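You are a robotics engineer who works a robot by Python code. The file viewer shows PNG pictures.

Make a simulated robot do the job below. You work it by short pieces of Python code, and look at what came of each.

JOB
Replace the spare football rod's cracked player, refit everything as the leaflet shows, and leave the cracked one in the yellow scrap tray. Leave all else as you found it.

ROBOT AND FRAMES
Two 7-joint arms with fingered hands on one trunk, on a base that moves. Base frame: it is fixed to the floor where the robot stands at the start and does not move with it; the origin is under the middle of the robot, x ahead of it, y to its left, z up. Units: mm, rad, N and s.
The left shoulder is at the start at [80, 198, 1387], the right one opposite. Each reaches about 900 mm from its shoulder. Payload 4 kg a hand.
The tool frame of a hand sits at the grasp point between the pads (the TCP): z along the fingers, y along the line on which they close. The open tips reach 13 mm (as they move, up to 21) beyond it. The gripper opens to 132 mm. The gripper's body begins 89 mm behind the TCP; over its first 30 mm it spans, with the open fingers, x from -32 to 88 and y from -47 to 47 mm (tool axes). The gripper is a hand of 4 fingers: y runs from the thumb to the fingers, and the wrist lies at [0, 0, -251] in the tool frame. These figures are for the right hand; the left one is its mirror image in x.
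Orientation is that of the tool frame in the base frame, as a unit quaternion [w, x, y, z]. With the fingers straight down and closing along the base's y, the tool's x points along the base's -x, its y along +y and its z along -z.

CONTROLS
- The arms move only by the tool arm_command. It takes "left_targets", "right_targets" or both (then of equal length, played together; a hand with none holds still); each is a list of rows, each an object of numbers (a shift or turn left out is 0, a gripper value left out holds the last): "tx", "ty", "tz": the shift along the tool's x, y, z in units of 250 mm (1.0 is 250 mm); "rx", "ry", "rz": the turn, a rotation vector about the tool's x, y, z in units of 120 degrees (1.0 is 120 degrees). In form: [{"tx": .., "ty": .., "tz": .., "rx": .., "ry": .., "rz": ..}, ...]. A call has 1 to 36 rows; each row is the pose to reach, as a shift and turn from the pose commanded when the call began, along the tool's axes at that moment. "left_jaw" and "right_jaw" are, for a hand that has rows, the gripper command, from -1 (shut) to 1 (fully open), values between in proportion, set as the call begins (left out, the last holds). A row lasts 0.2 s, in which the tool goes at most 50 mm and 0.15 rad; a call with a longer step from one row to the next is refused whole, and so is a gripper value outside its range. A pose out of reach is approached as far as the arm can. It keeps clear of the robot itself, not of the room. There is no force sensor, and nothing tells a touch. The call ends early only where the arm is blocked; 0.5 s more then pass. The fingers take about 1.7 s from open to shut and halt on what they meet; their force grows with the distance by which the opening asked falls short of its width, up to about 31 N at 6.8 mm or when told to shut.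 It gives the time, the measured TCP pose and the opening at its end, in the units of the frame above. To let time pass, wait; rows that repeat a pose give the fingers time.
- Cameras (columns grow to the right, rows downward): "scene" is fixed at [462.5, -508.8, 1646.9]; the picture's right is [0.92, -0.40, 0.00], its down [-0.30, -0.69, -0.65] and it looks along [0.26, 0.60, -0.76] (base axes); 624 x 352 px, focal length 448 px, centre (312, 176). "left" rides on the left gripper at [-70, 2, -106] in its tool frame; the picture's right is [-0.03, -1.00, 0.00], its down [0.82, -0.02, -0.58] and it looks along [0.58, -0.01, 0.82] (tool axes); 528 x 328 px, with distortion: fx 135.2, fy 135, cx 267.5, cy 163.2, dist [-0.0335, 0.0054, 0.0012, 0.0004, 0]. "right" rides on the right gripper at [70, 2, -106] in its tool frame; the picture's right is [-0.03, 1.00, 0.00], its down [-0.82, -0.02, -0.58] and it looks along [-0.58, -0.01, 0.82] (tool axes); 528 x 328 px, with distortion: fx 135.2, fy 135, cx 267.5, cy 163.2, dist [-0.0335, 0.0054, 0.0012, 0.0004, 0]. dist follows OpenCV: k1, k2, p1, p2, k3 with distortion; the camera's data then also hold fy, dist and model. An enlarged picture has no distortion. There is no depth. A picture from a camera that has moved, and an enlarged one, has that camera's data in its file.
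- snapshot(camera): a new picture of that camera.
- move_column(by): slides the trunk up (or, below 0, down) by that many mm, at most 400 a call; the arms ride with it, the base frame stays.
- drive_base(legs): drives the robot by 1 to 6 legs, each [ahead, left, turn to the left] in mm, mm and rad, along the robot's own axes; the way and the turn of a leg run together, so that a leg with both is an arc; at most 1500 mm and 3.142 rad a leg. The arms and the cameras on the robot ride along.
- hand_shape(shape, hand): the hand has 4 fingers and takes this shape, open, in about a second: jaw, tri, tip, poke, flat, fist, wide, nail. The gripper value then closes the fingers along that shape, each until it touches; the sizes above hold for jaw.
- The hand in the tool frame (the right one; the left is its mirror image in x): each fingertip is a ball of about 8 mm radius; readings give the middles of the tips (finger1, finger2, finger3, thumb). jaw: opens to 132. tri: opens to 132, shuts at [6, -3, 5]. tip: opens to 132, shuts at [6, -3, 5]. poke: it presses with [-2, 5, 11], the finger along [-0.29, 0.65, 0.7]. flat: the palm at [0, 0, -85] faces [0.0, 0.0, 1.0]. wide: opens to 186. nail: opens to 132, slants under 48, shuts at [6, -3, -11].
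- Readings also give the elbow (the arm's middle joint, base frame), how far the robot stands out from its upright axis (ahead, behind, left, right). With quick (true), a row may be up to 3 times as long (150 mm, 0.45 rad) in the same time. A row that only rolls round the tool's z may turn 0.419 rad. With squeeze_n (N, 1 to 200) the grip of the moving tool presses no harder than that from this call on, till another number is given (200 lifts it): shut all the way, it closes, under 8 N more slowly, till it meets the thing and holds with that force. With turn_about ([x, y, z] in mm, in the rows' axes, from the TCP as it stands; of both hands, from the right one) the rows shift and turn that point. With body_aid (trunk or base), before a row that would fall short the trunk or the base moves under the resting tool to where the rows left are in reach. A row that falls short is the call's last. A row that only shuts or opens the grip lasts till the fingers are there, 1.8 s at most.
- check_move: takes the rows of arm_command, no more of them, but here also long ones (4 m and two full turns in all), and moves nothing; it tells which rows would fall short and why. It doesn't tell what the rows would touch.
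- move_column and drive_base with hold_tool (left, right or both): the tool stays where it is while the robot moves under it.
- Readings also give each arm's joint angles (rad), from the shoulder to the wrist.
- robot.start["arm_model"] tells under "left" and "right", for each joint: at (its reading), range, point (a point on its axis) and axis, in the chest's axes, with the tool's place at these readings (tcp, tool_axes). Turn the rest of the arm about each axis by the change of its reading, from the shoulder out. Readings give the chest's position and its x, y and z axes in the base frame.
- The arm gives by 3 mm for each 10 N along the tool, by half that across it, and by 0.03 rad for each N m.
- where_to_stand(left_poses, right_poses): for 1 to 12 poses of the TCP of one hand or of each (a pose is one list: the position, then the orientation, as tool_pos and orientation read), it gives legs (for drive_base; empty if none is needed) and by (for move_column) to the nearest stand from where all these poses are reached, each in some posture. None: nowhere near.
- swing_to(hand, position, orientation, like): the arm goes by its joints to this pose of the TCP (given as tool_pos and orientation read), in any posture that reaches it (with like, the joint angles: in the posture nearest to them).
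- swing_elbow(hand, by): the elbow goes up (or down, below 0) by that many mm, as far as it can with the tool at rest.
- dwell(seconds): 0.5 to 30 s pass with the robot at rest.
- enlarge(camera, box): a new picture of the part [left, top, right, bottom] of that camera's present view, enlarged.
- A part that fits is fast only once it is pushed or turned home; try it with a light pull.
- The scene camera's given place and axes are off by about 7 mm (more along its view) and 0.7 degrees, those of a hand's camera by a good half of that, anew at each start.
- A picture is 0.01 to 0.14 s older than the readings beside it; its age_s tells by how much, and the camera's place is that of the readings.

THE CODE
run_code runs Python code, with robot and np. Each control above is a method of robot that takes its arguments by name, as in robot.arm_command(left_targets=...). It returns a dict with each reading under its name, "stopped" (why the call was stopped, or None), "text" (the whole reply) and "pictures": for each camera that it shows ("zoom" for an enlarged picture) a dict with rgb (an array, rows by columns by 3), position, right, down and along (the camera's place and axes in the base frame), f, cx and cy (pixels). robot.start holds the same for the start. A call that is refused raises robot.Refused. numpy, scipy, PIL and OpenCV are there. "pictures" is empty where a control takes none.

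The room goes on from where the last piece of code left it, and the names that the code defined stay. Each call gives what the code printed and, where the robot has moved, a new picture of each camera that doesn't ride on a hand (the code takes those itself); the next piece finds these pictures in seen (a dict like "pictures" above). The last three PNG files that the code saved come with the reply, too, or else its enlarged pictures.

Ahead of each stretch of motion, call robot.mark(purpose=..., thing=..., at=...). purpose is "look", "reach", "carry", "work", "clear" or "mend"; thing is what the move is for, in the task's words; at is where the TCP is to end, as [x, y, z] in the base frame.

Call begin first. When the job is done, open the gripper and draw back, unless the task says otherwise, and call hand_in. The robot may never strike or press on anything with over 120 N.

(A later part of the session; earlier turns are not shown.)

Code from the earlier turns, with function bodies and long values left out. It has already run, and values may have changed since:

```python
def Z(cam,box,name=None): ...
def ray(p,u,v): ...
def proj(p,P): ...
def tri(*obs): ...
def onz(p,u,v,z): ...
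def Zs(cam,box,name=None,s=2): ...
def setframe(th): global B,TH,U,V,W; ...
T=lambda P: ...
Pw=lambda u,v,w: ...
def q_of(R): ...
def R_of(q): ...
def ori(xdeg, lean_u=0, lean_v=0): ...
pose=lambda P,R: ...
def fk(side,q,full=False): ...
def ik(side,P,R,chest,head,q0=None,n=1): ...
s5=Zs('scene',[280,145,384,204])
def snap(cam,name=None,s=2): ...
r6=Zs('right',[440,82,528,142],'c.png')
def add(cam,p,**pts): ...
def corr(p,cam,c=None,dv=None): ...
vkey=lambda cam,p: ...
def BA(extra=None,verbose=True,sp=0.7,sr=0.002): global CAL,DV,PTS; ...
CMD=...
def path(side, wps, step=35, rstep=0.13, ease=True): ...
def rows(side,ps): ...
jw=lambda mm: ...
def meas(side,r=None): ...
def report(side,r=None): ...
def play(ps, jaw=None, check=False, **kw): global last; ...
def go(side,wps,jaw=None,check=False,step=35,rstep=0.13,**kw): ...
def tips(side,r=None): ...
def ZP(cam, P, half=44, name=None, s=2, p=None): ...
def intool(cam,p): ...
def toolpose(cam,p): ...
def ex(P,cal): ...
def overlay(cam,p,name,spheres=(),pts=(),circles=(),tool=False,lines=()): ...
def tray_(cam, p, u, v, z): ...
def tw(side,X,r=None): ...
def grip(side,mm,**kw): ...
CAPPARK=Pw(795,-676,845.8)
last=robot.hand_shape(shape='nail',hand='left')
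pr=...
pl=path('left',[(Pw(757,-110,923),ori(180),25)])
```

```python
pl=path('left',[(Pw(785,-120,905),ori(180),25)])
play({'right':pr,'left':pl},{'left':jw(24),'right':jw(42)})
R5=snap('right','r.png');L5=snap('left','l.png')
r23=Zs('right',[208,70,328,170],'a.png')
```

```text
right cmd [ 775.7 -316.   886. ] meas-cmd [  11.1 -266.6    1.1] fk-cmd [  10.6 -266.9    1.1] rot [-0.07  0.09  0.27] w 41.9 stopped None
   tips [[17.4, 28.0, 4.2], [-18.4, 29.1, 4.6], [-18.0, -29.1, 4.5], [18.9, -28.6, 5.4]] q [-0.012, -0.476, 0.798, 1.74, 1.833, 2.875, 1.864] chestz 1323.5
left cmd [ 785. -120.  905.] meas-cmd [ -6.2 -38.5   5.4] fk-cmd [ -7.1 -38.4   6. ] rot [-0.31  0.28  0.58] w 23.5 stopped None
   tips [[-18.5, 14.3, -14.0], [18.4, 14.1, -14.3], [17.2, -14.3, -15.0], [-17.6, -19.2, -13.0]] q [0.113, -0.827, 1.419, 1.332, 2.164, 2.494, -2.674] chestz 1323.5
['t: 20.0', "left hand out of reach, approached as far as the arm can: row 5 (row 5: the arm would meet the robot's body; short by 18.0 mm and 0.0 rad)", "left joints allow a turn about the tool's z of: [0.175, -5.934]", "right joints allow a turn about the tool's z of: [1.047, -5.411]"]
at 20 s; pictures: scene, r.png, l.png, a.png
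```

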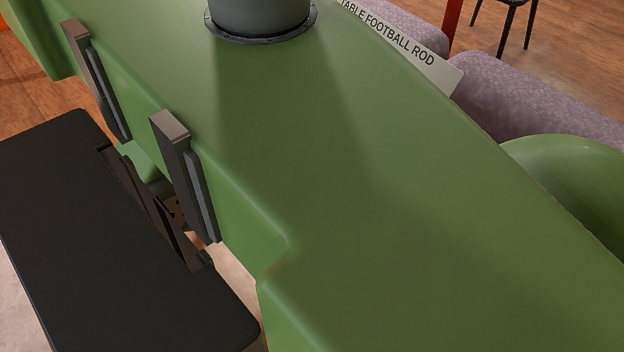

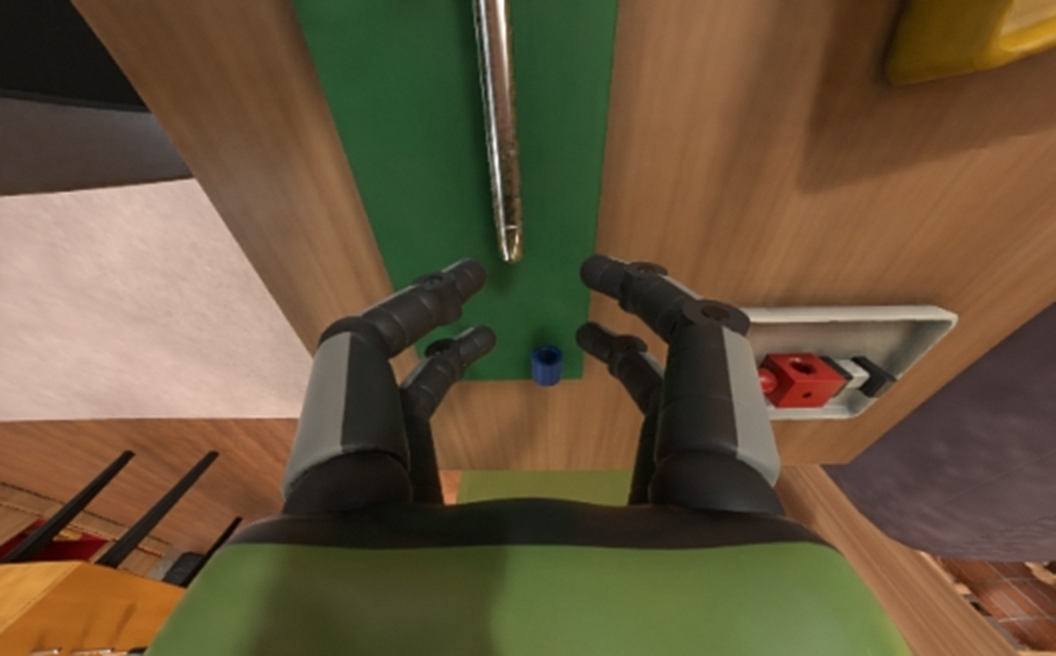

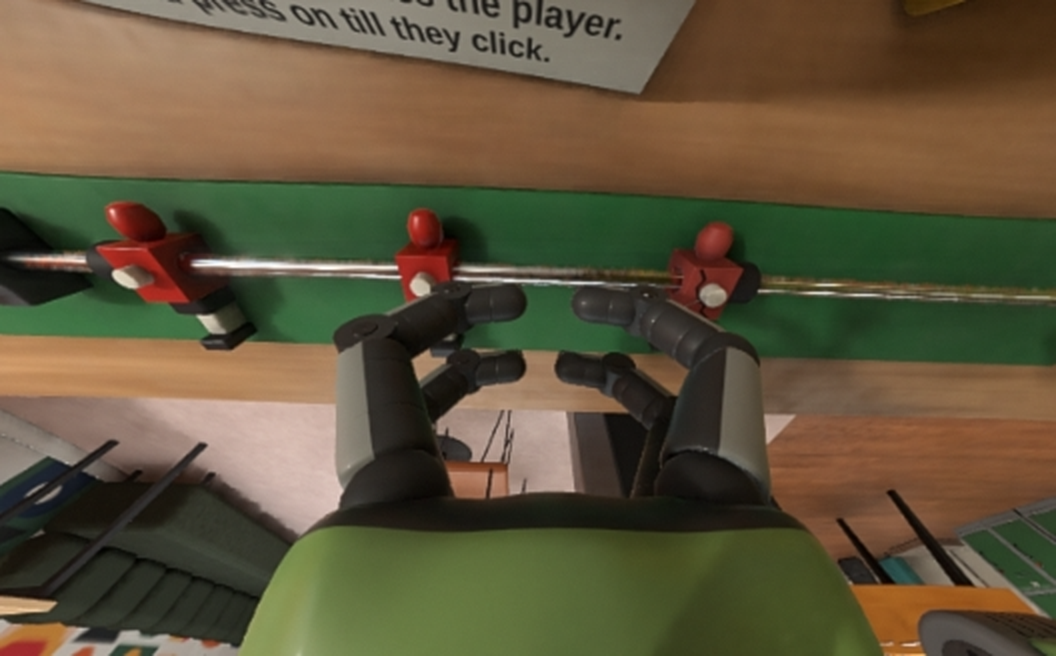

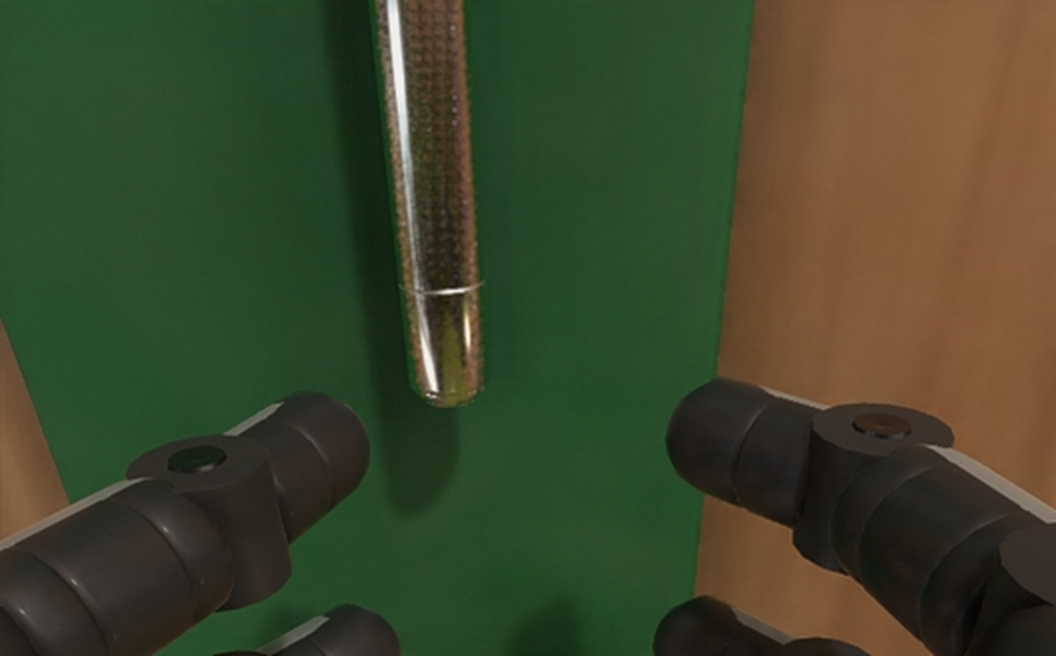

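```python
import re,ast
def cmdpos(side):
    t=robot.check_move(**{side+'_targets':[{'tx':0.0}]})['text']
    m=re.search(side+r' fingertips at the last pose.*?: (\[\[.*?\]\])',t);X=np.array(ast.literal_eval(m.group(1)))
    R=meas(side)[1];return (X-np.array(last[side+'_fingertips'])@R.T).mean(0),t
for s,p in (('right',pr),('left',pl)):
    c,t=cmdpos(s);print(s,T(c),'row5',T(p[4][0]),'meas',T(meas(s)[0]),t.split('\n')[0])
```

```text
right [ 787.7 -582.8  886.7] row5 [ 788.7 -583.   886.8] meas [ 786.8 -582.6  887.1] every row is in reach
left [ 778.  -158.7  910.7] row5 [ 781.9 -141.9  908. ] meas [ 778.8 -158.5  910.4] every row is in reach
at 20 s; pictures: scene
```

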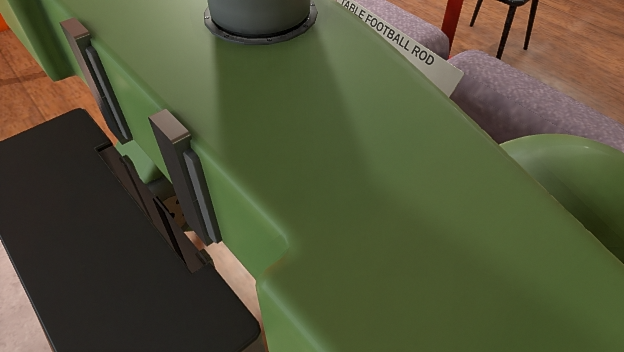

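```python
CMD['right']=[pr[4][0].copy(),pr[4][1].copy()];CMD['left']=[Pw(778.2,-158.7,910.6),meas('left')[1]]
def play(ps,jaw=None,check=False,**kw):
    global last
    n=max(len(v) for v in ps.values());a={}
    for s,v in ps.items():
        v=v+[v[-1]]*(n-len(v));a[s+'_targets']=rows(s,v)
    t=robot.check_move(**a)['text']
    if check: print(t);return
    if 'every row is in reach' not in t and not kw.pop('force',False): raise RuntimeError(t)
    kw.pop('force',None)
    for s,j in (jaw or {}).items(): a[s+'_jaw']=j
    last=robot.arm_command(**a,**kw)
    for s,v in ps.items(): CMD[s]=[v[-1][0].copy(),v[-1][1].copy()];report(s)
    ex_=[l for l in last['text'].split('\n') if not l.startswith(('left_','right_','chest','stands','robot x','trunk travel','left joints','right joints'))];print(ex_)
    if last['stopped'] or 'out of reach' in last['text']: raise RuntimeError('ended early: resync CMD')
    return last
go('right',[(Pw(775.7,-340,892),None,42),(Pw(775.7,-316,886),None,25),(Pw(775.7,-316,854),None,25)],check=True)
l10=Zs('left',[225,125,325,187],'a.png')
overlay('left',l10,'a.png',spheres=[(t,8) for t in last['left_fingertips']],tool=True)
l11=Zs('left',[315,105,403,170],'b.png')
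overlay('left',l11,'b.png',circles=[(Pw(775.2,-286.3,850),V,13.2),(Pw(775.2,-304,850),V,13.2)])
```

```text
every row is in reach
right fingertips at the last pose, as now bent (base frame): [[854.0, -57.0, 849.0], [865.0, -91.0, 849.0], [810.0, -108.0, 849.0], [800.0, -73.0, 849.0]]
at 20 s; pictures: scene, a.png, b.png
```

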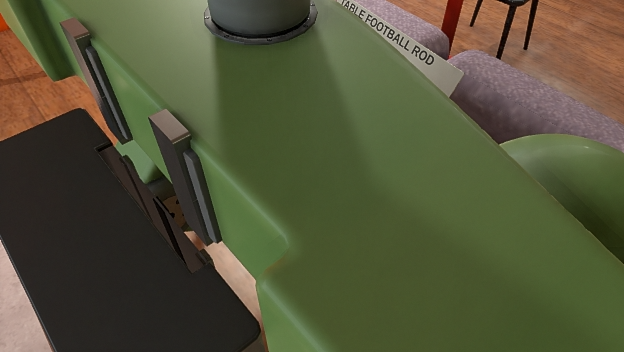

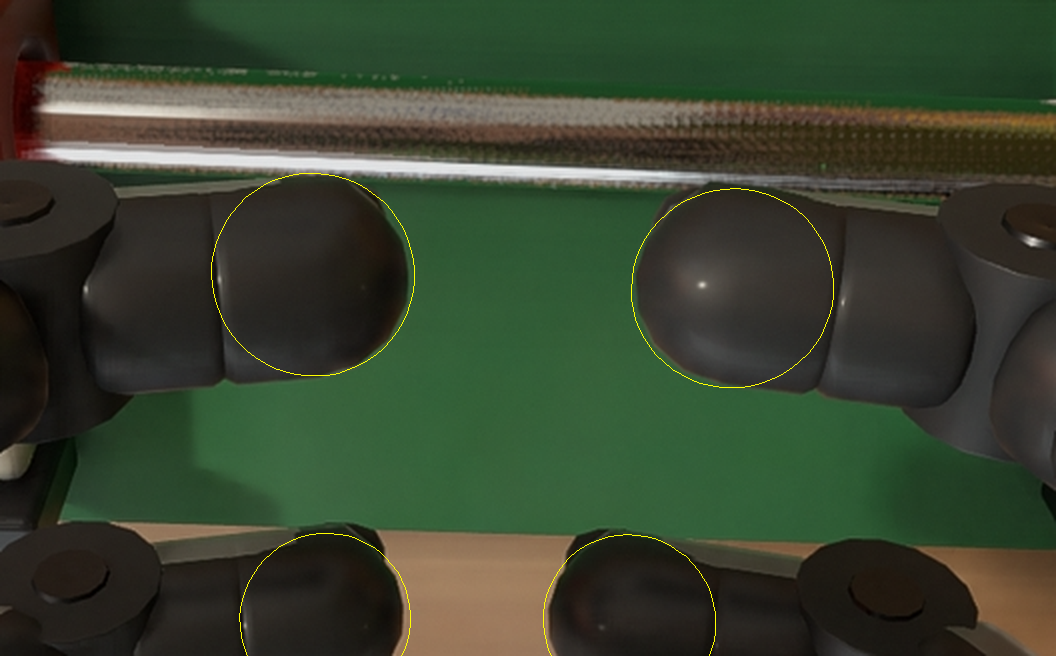

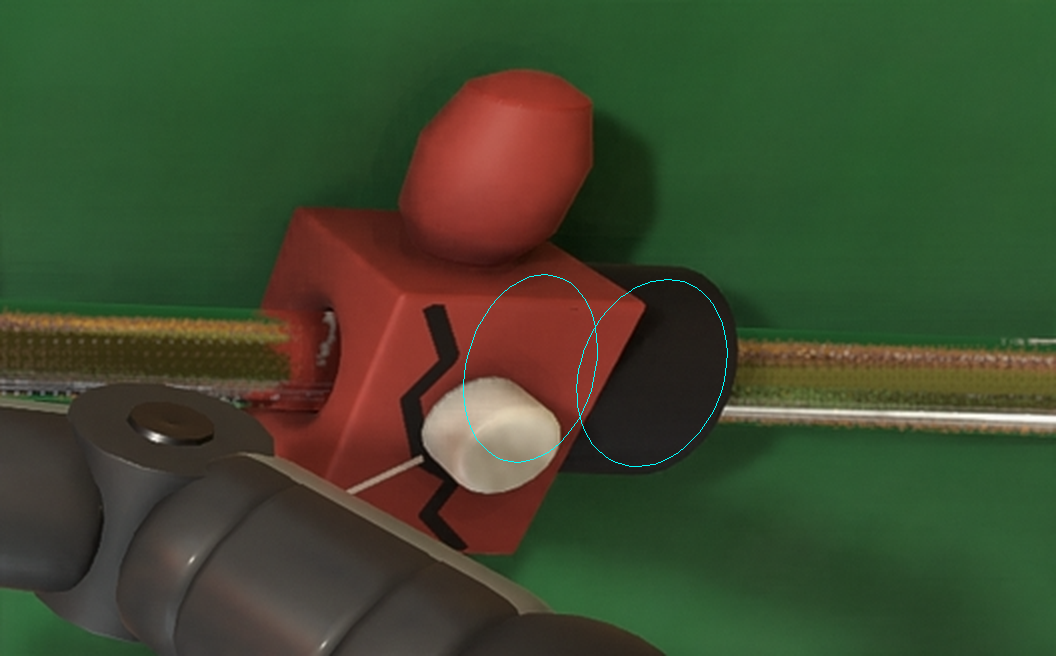

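```python
go('right',[(Pw(775.7,-345,888),None,42),(Pw(775.7,-316,882),None,20)],jaw=jw(44))
r24=Zs('right',[208,85,328,170],'a.png')
overlay('right',r24,'a.png',circles=[(Pw(775.2,-286.3,850),V,14.6),(Pw(775.2,-304,850),V,14.6)],pts=[PTS[n] for n in('A','Bc','C','D','pin')])
R6=snap('right','r.png')
```

```text
right cmd [ 775.7 -316.   882. ] meas-cmd [-2.  -1.4  1.7] fk-cmd [-1.2 -0.7  1.4] rot [-0.07  0.09 -0.05] w 44.0 stopped None
   tips [[17.7, 30.1, 5.1], [-18.4, 30.6, 5.3], [-18.0, -29.1, 4.5], [18.0, -29.9, 4.6]] q [-0.752, -0.002, 0.473, 1.58, 1.881, 2.822, 2.653] chestz 1327.2
['t: 22.6']
at 23 s; pictures: scene, a.png, r.png
```

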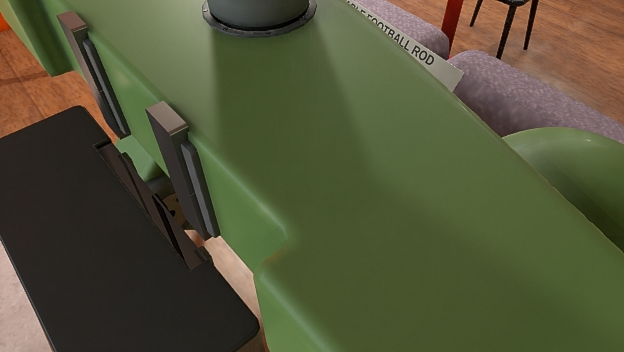

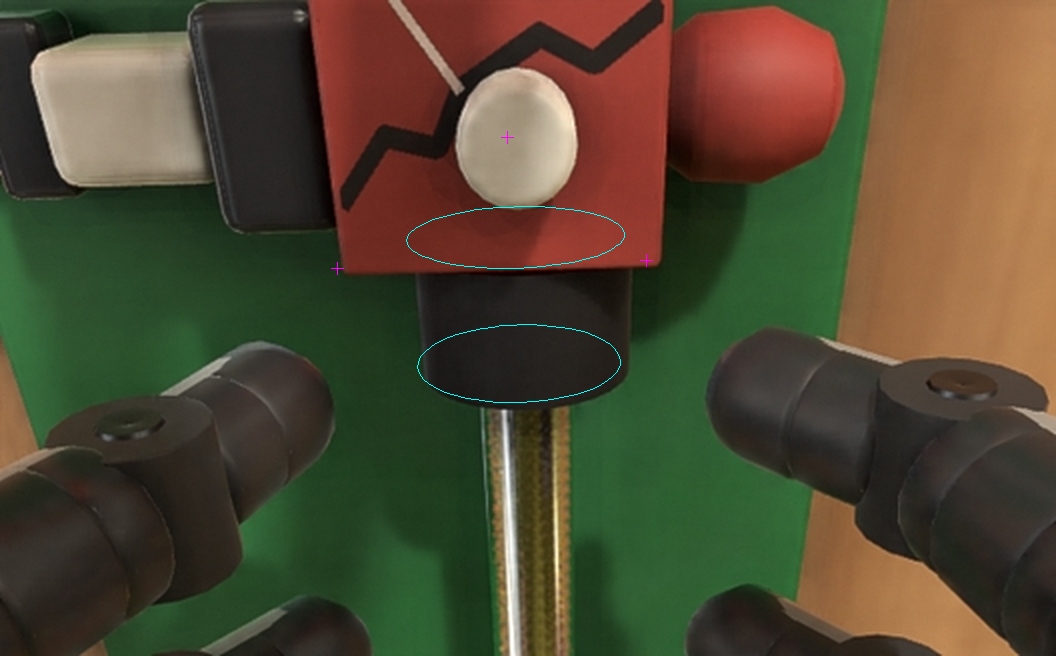

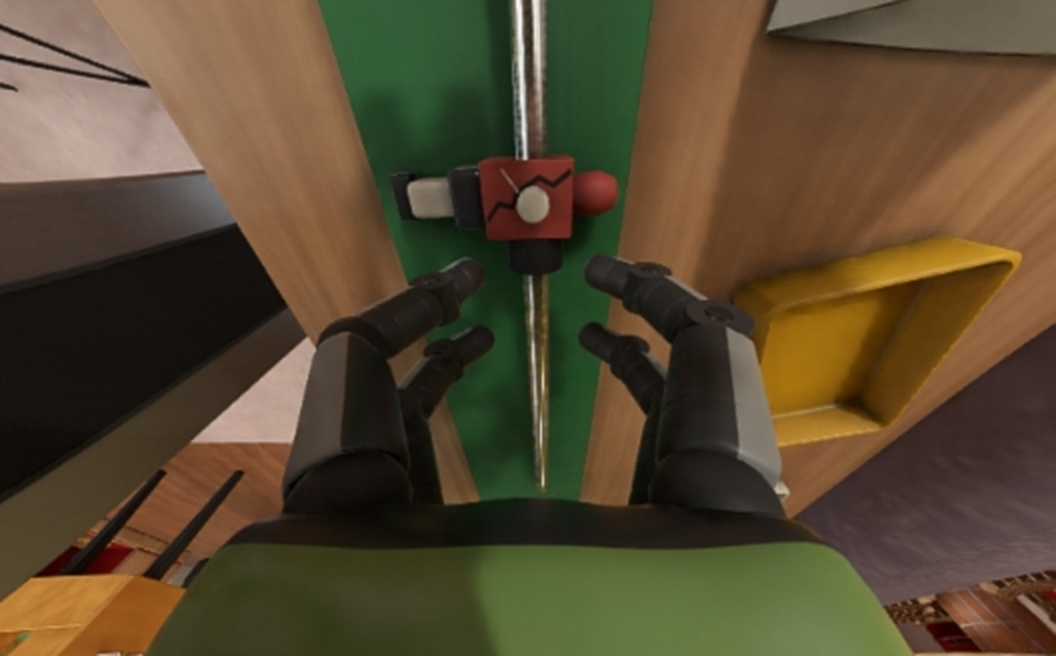

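```python
r25=Zs('right',[190,65,320,146],'a.png')
for z in (18.5,19.5,20.5): print(z,'C',tray_('right',r24,344,273,z),'A',tray_('right',r24,661,264,z),'bufend',tray_('right',r24,525,410,z-0.7),'pin',tray_('right',r24,517,143,z-9.5),'rod',tray_('right',r24,526,430,z+14))
P,R=toolpose('right',r24);print(T(P))
```

```text
18.5 C [ 30.1 -21.2  18.5] A [30.2 17.6 18.5] bufend [11.8  0.5 17.8] pin [46.2  0.6  9. ] rod [ 2.   0.3 32.5]
19.5 C [ 29.8 -21.4  19.5] A [29.9 17.7 19.5] bufend [11.3  0.5 18.8] pin [46.   0.6 10. ] rod [ 1.5  0.3 33.5]
20.5 C [ 29.5 -21.6  20.5] A [29.6 17.8 20.5] bufend [10.9  0.5 19.8] pin [45.8  0.5 11. ] rod [ 1.   0.3 34.5]
[ 775.7 -316.3  883.6]
at 23 s; pictures: a.png
```

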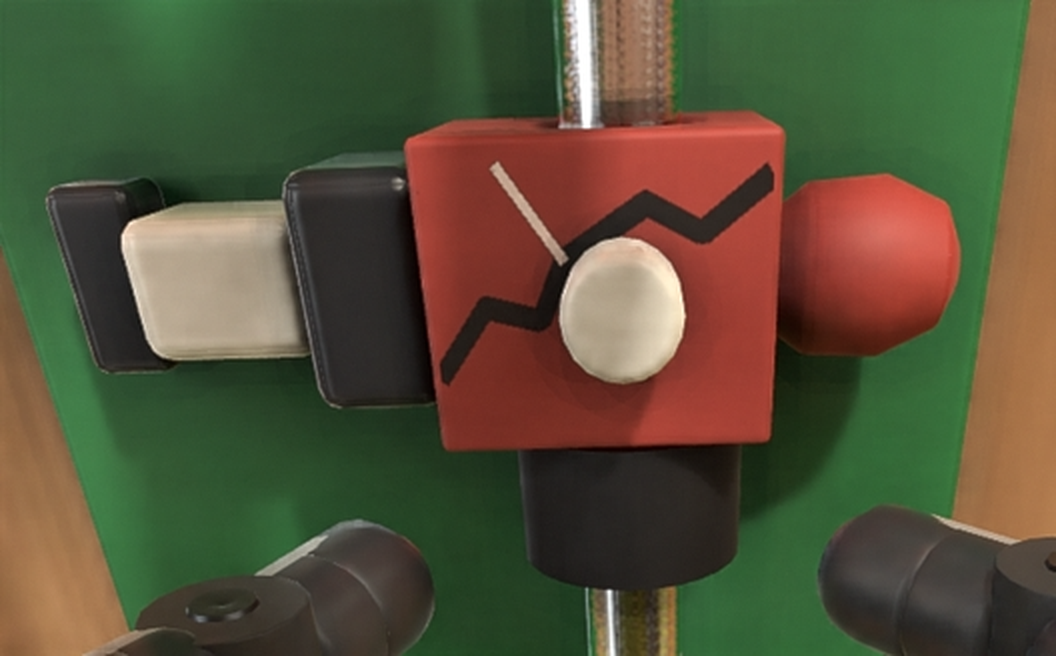

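```python
robot.mark(purpose='reach',thing='buffer',at=[float(x) for x in Pw(776,-314.8,853.6)])
go('right',[(Pw(776,-314.8,864),None,18),(Pw(776,-314.8,853.6),None,10)])
r26=Zs('right',[208,95,328,190],'a.png')
robot.mark(purpose='work',thing='buffer: grip and slide it off the rod',at=[float(x) for x in Pw(775.7,-610,854)])
grip('right',25,squeeze_n=8)
r27=Zs('right',[208,95,328,190],'b.png')
```

```text
right cmd [ 776.  -314.8  853.6] meas-cmd [-2.6 -0.4 -0.3] fk-cmd [-1.3  0.6  1.1] rot [-0.16  0.02  0.27] w 44.0 stopped None
   tips [[17.7, 30.1, 5.1], [-18.4, 30.6, 5.3], [-18.0, -29.1, 4.5], [18.0, -29.9, 4.6]] q [-0.756, 0.068, 0.29, 1.632, 2.044, 2.639, 2.819] chestz 1327.2
['t: 23.9']
right cmd [ 776.  -314.8  853.6] meas-cmd [-2.3 -0.5 -0.3] fk-cmd [-2.5 -0.1 -0.5] rot [-0.16  0.02  0.02] w 25.9 stopped None
   tips [[17.7, 20.3, 5.1], [-18.2, 13.5, 1.9], [-17.9, -11.8, 2.0], [18.1, -20.0, 5.3]] q [-0.756, 0.066, 0.288, 1.632, 2.046, 2.639, 2.82] chestz 1327.2
['t: 25.2']
at 25 s; pictures: scene, a.png, b.png
```

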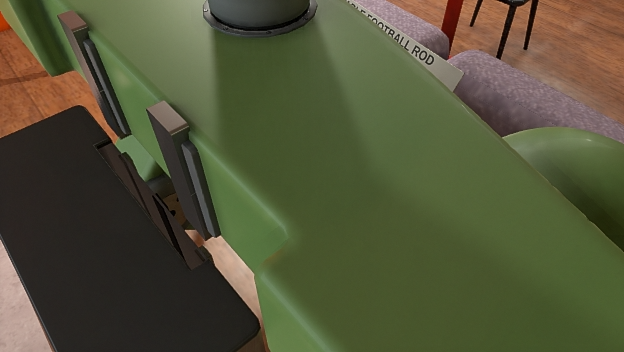

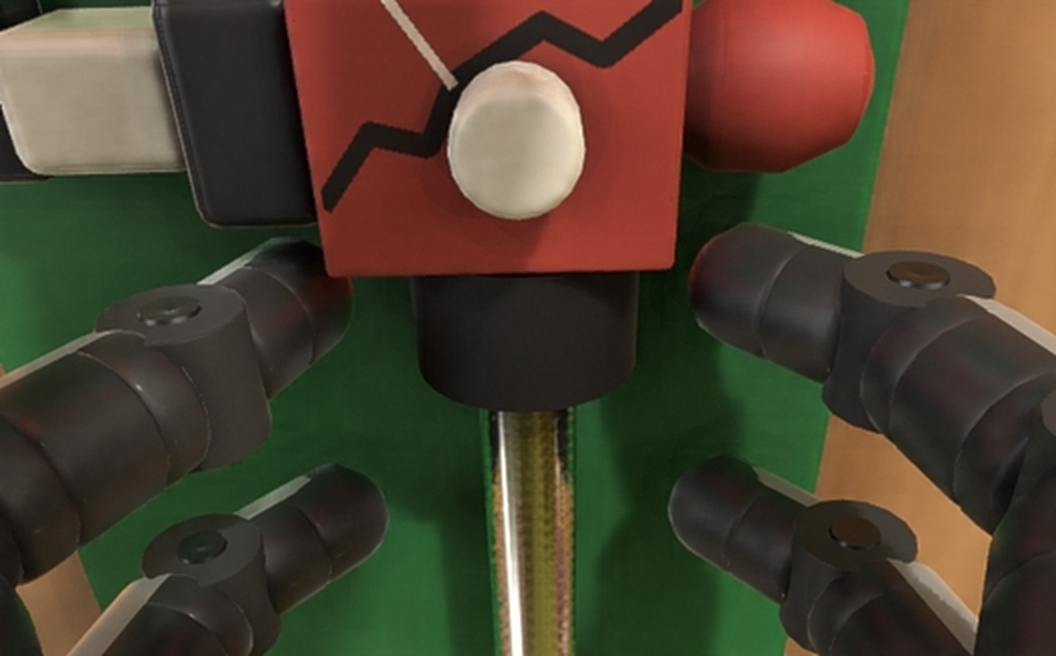

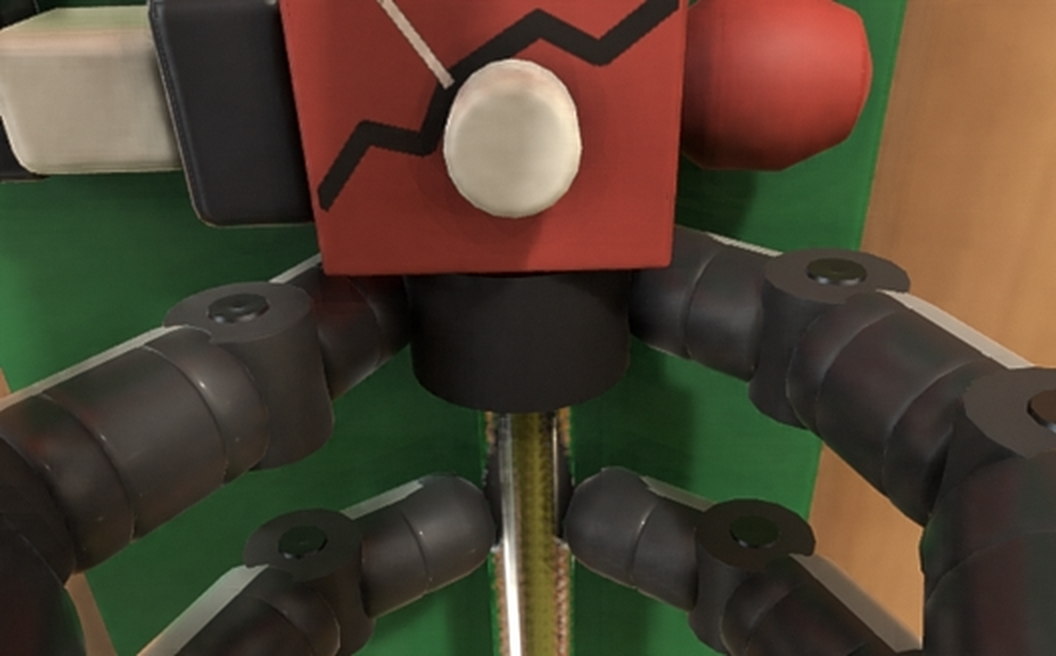

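```python
BUFON=[CMD['right'][0].copy(),CMD['right'][1].copy()]
go('right',[(Pw(776,-325,853.6),None,5),(Pw(776,-370,853.4),None,15)])
r28=Zs('right',[208,95,328,190],'a.png')
```

```text
right cmd [ 776.  -370.   853.4] meas-cmd [-1.2 -0.5  1.4] fk-cmd [-1.4  0.8  0.9] rot [-0.07  0.09  0.27] w 23.3 stopped None
   tips [[17.7, 20.3, 5.1], [-18.2, 14.1, 3.2], [-18.0, -12.6, 2.8], [17.4, -19.8, 4.6]] q [-0.646, -0.073, 0.354, 1.73, 2.002, 2.69, 2.665] chestz 1327.2
['t: 27.1']
at 27 s; pictures: scene, a.png
```

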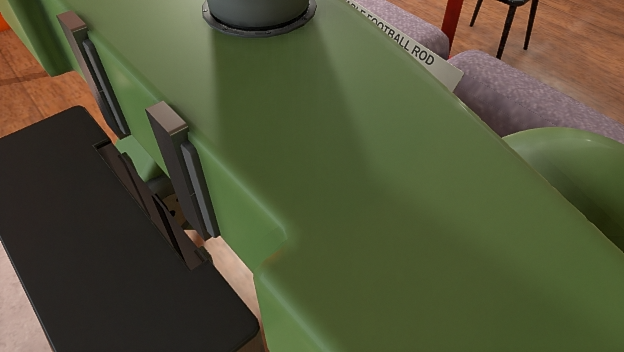

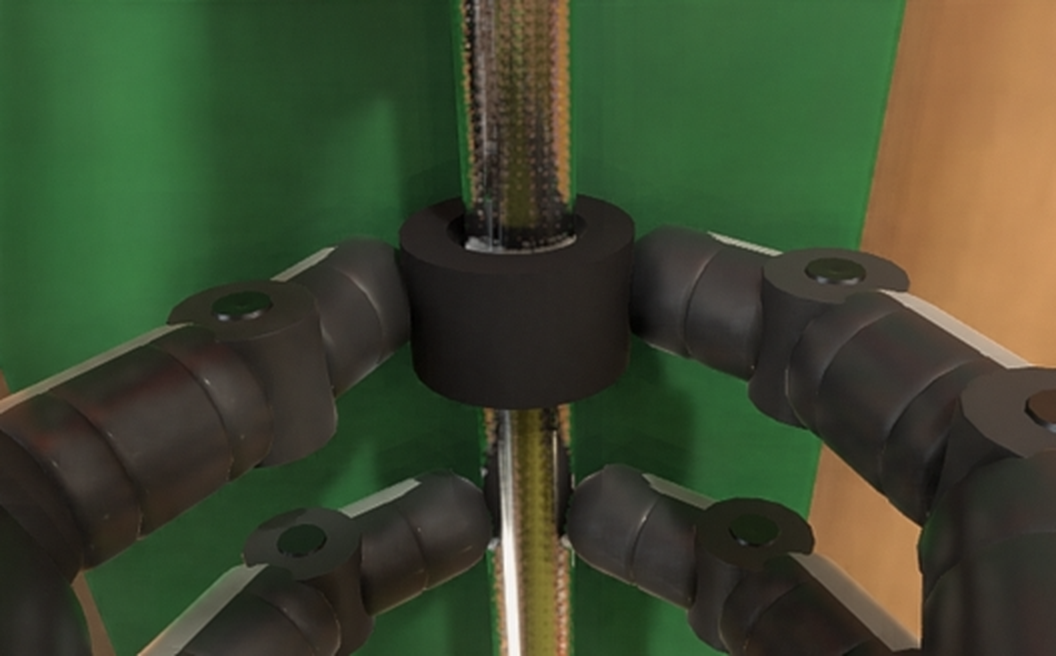

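```python
go('right',[(Pw(775.8,-560,853.8),None,24),(Pw(775.7,-612,854),None,15)])
r29=Zs('right',[208,75,328,170],'a.png')
```

```text
right cmd [ 775.7 -612.   854. ] meas-cmd [-0.9 -0.4 -0.2] fk-cmd [ 0.7 -0.5 -0.2] rot [-0.14  0.18  0.27] w 25.1 stopped None
   tips [[17.7, 21.2, 6.2], [-18.8, 19.0, 5.6], [-17.7, -19.3, 5.2], [17.9, -21.3, 4.6]] q [0.087, -0.393, 0.522, 1.873, 2.016, 2.67, 1.948] chestz 1327.4
['t: 30.6']
at 31 s; pictures: scene, a.png
```

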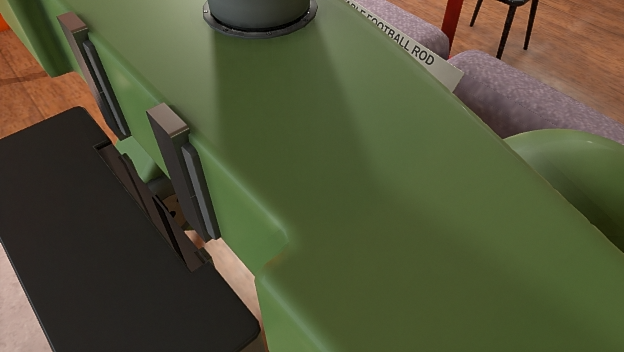

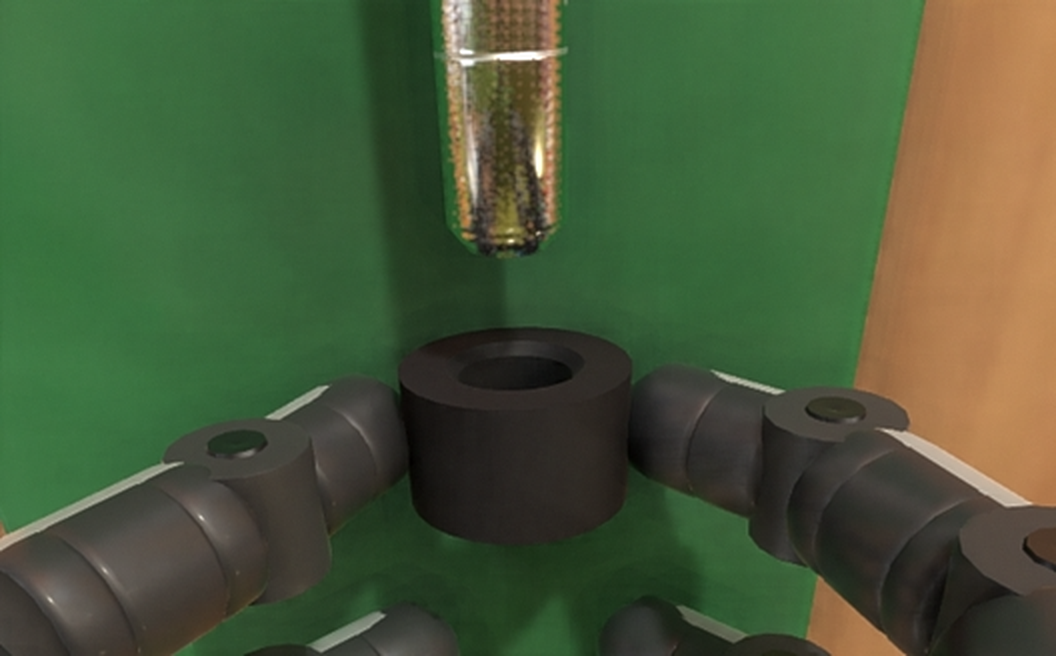

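```python
BUFPARK=Pw(722,-676,851.6)
robot.mark(purpose='carry',thing='buffer to the mat',at=[float(x) for x in BUFPARK])
go('right',[(Pw(752,-620,860),None,26),(Pw(730,-645,861),None,35),(Pw(722,-676,856),None,20),(BUFPARK,None,2.2)])
r30=Zs('right',[208,75,328,170],'a.png')
```

```text
right cmd [ 722.  -676.   851.6] meas-cmd [-1.7 -0.2  2. ] fk-cmd [-0.4 -0.5  1.5] rot [-0.07  0.09  0.27] w 24.9 stopped None
   tips [[17.7, 21.2, 6.2], [-18.8, 19.0, 5.6], [-17.7, -18.2, 4.7], [17.9, -21.3, 4.6]] q [0.367, -0.541, 0.548, 1.974, 2.059, 2.62, 1.712] chestz 1327.4
['t: 32.3']
at 32 s; pictures: scene, a.png
```

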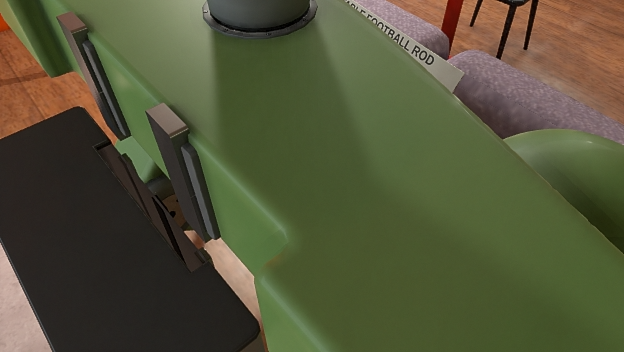

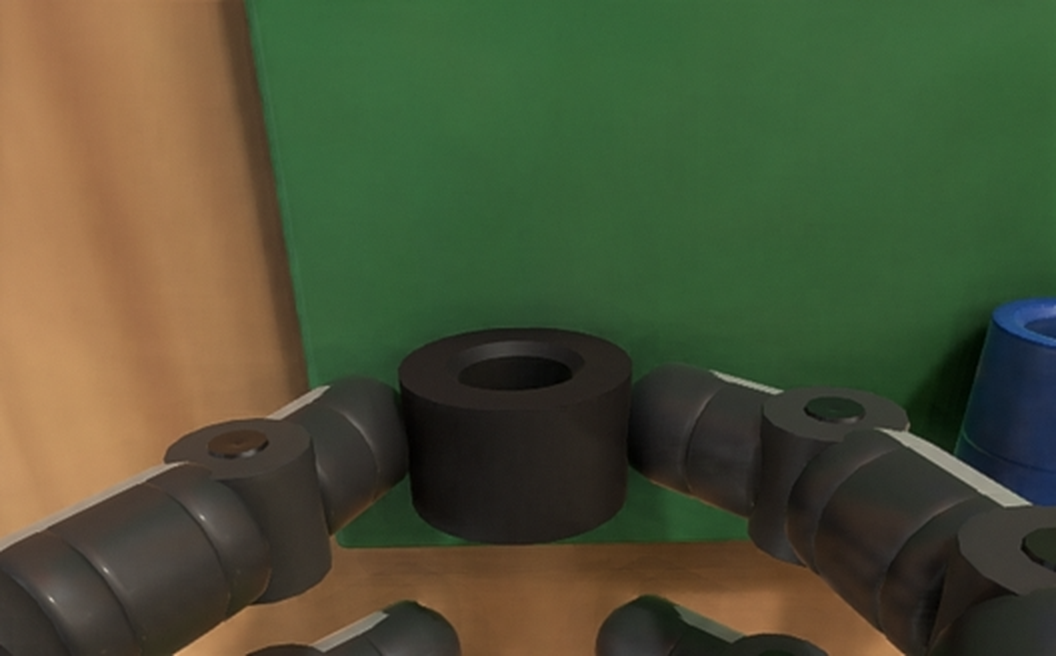

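```python
robot.mark(purpose='clear',thing='buffer',at=[float(x) for x in BUFPARK+[0,0,45]])
grip('right',41)
r31=Zs('right',[208,75,328,170],'a.png')
import time;time.sleep(1.0)
r32=Zs('right',[208,75,328,170],'b.png')
```

```text
right cmd [ 722.  -676.   851.6] meas-cmd [-1.9 -0.3  2.1] fk-cmd [-0.4 -0.5  1.6] rot [-0.23  0.12  0.27] w 40.3 stopped None
   tips [[17.6, 28.6, 5.3], [-18.2, 27.6, 4.8], [-18.2, -28.1, 5.1], [18.3, -28.6, 5.5]] q [0.367, -0.541, 0.548, 1.974, 2.059, 2.62, 1.714] chestz 1327.4
['t: 33.4']
at 33 s; pictures: scene, a.png, b.png
```

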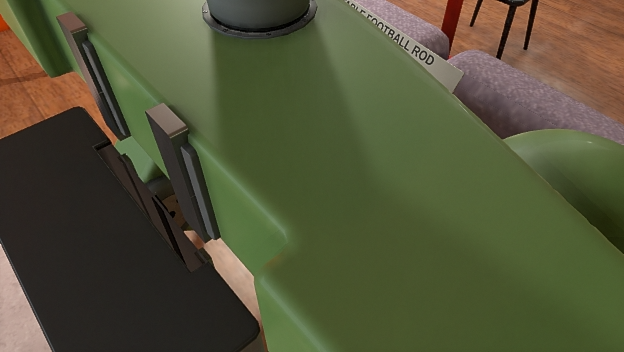

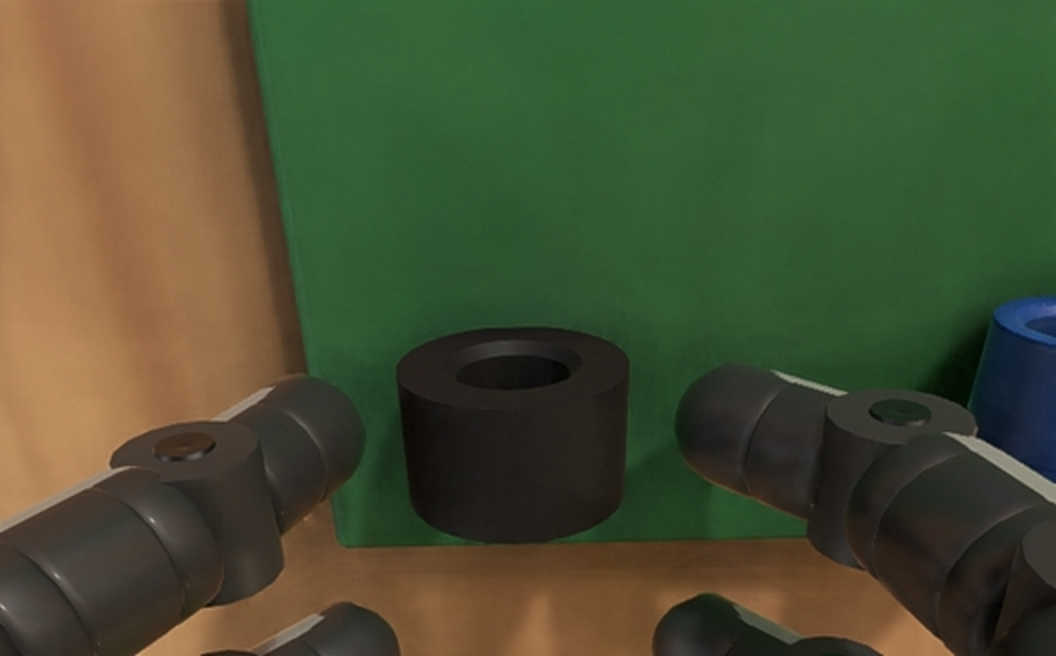

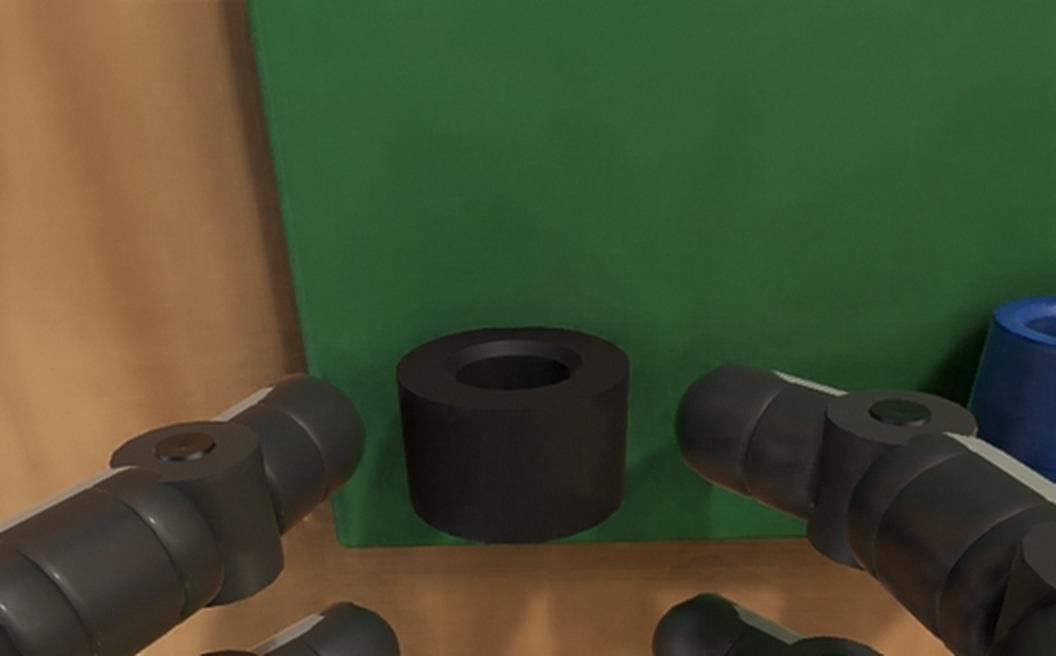

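```python
def boxl(u0,u1,hv,z0,z1):
    c=[np.array([u,v,z]) for u in(u0,u1) for v in(-hv,hv) for z in(z0,z1)]
    return [[c[i],c[j]] for i in range(8) for j in range(i+1,8) if bin(i^j).count('1')==1]
MODEL=boxl(-22,16.5,15.8,-14,14)+boxl(-37,-22,13.3,-11,11)+boxl(-59,-37,9,-8,8)+boxl(-68,-59,11,-10,18)
def mlines(O,R=None,M=None):
    R=B if R is None else R
    return [[O+R@a,O+R@b] for a,b in (M or MODEL)]
overlay('scene',s5,'a.png',lines=mlines(Pw(775.1,-85,850)))
overlay('right',r6,'b.png',lines=mlines(Pw(775.1,-85,850)))
overlay('right',r25,'c.png',lines=mlines(Pw(776.1,-270.5,850)))
```

```text
at 33 s; pictures: a.png, b.png, c.png
```

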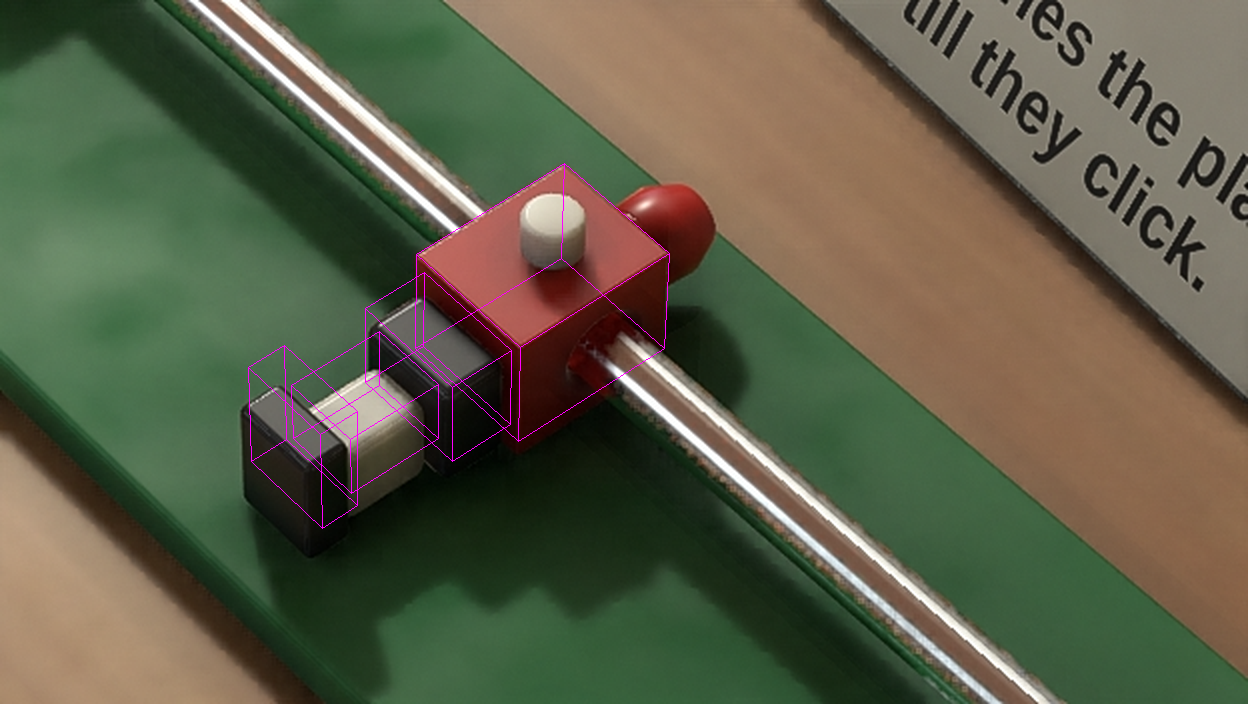

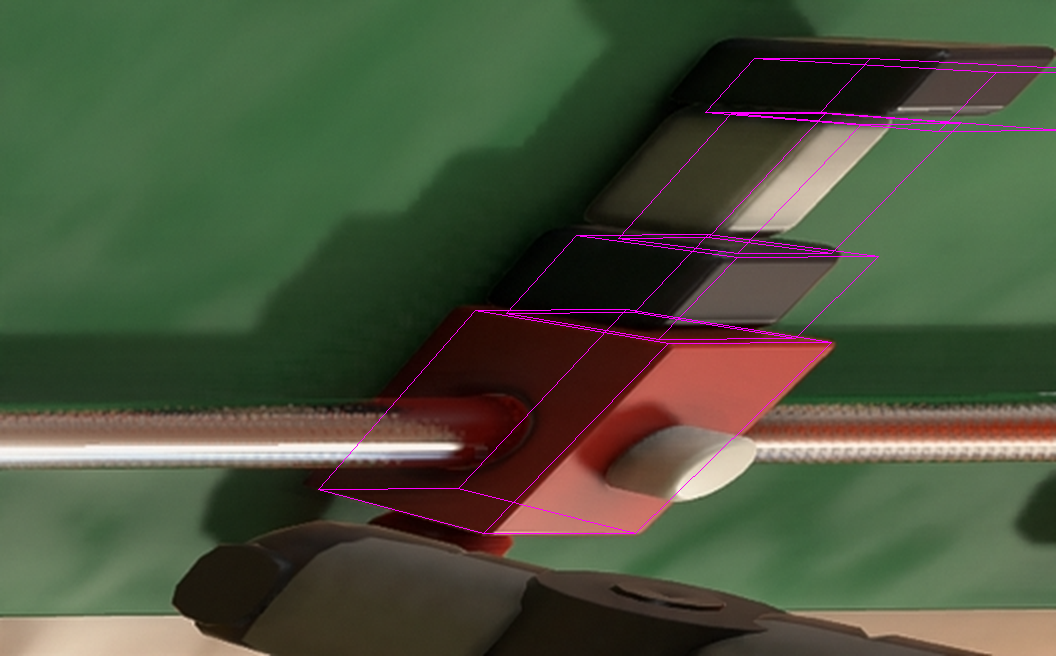

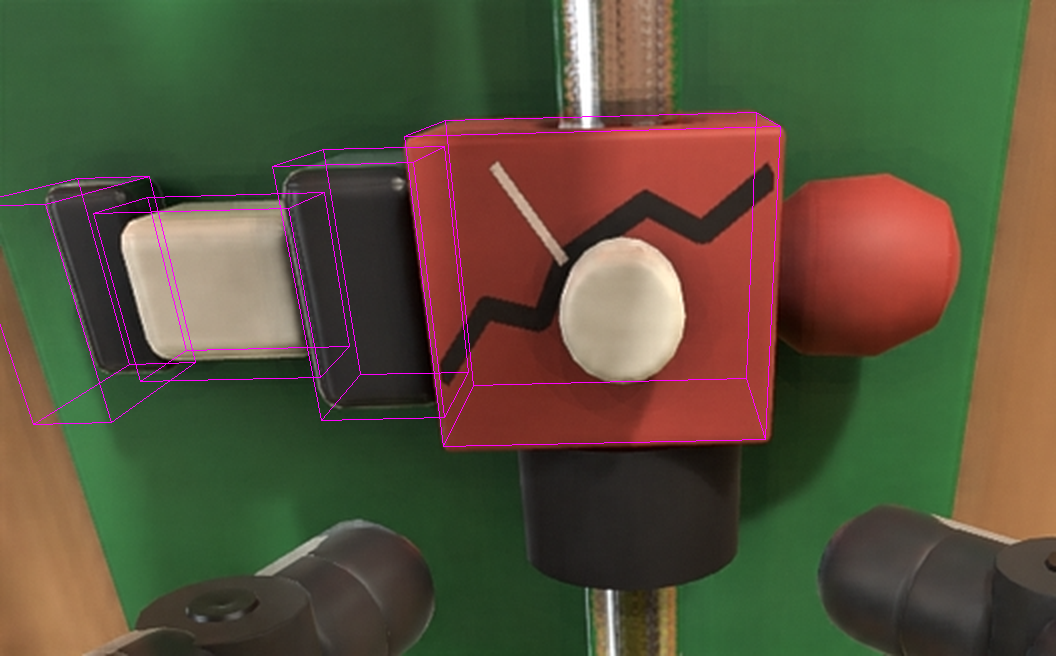

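```python
cs5=corr(s5,'scene');cr6=corr(r6,'right',dv=DV[vkey('right',r6)])
O2=Pw(775.1,-85,848.5)
for n,a,b in [('torso top FR',(520,346),(673,346)),('torso bot FR',(517,456),(458,306)),('sh FR',(447,392),(724,250)),('sh FL',(368,330),(842,249)),('sh BR',(500,360),(660,326)),('sh BL',(420,297),(772,325)),('sh bot FR',(443,474),(552,229)),('leg BR',(420,403),(725,232)),('leg BL',(375,369),(790,232)),('leg bot BR',(422,475),(585,222)),('ft FR',(308,467),(944,52)),('ft FL',(240,408),(1056,50)),('ft BR',(347,442),(895,113)),('ft BL',(278,386),(1003,112)),('ft bot FR',(310,557),(720,38))]:
    P,e=tri((cs5,)+a,(cr6,)+b);print(n,T(P-O2),e)
```

```text
torso top FR [-21.7 -15.3  15.1] [0.0, 0.0]
torso bot FR [-22.4 -16.1 -16.4] [0.1, 0.1]
sh FR [-37.2 -11.4   8.6] [0.7, 0.7]
sh FL [-37.6  11.9   7.6] [0.1, 0.1]
sh BR [-24.  -12.    9.5] [0.2, 0.2]
sh BL [-24.   12.    7.9] [0.2, 0.2]
sh bot FR [-37.2 -10.8 -16. ] [0.2, 0.2]
leg BR [-39.8  -6.6   3.5] [0.3, 0.3]
leg BL [-40.1   6.6   2.8] [0.2, 0.2]
leg bot BR [-39.7  -8.  -15.2] [1.0, 1.0]
ft FR [-70.5 -10.1  10.7] [0.2, 0.2]
ft FL [-70.7  10.5  10. ] [0.1, 0.1]
ft BR [-61.3 -10.7  12. ] [0.0, 0.0]
ft BL [-61.5   9.8  10.9] [0.4, 0.4]
ft bot FR [-70.9 -10.5 -16. ] [0.4, 0.4]
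at 33 s; pictures: none, as the robot has not moved
```

```python
MODEL=boxl(-22.3,16.5,15.7,-15.7,15.7)+boxl(-38,-22.3,12.6,-15.7,9)+boxl(-61,-38,7.7,-15.7,4)+boxl(-71.5,-61,11,-15.7,12)
robot.mark(purpose='reach',thing='pin (left hand); right hand toward the cracked player',at=[float(x) for x in Pw(757.2,-270.2,890)])
pr=path('right',[(Pw(722,-676,868),None,17),(Pw(723,-670,888),None,22),(Pw(738,-450,890),ori(180),40)],rstep=0.14)
pl=path('left',[(Pw(757.2,-270.2,890),ori(180),14)])
print(len(pr),len(pl))
play({'right':pr,'left':pl},{'left':jw(36)})
R7=snap('right','r.png');L7=snap('left','l.png')
l12=Zs('left',[218,95,318,175],'a.png')
```

```text
14 9
right cmd [ 738. -450.  890.] meas-cmd [-0.2 -0.8  2.3] fk-cmd [-2.1 -1.   1.8] rot [0.   0.   0.12] w 40.8 stopped None
   tips [[17.6, 28.6, 5.3], [-18.2, 27.6, 4.8], [-18.2, -28.1, 5.1], [18.3, -28.6, 5.5]] q [-0.504, -0.613, 0.948, 1.674, 2.002, 2.69, 0.953] chestz 1330.3
left cmd [ 757.2 -270.2  890. ] meas-cmd [-0.4  0.4  1.2] fk-cmd [-1.5 -0.2  0.4] rot [ 0.47  0.05 -0.23] w 34.3 stopped None
   tips [[-17.9, 26.2, -10.7], [18.6, 25.6, -10.9], [17.9, -26.2, -11.2], [-17.5, -25.9, -9.9]] q [-0.286, -0.78, 1.203, 1.492, 2.169, 2.471, -2.276] chestz 1330.3
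['t: 36.9']
at 37 s; pictures: scene, r.png, l.png, a.png
```

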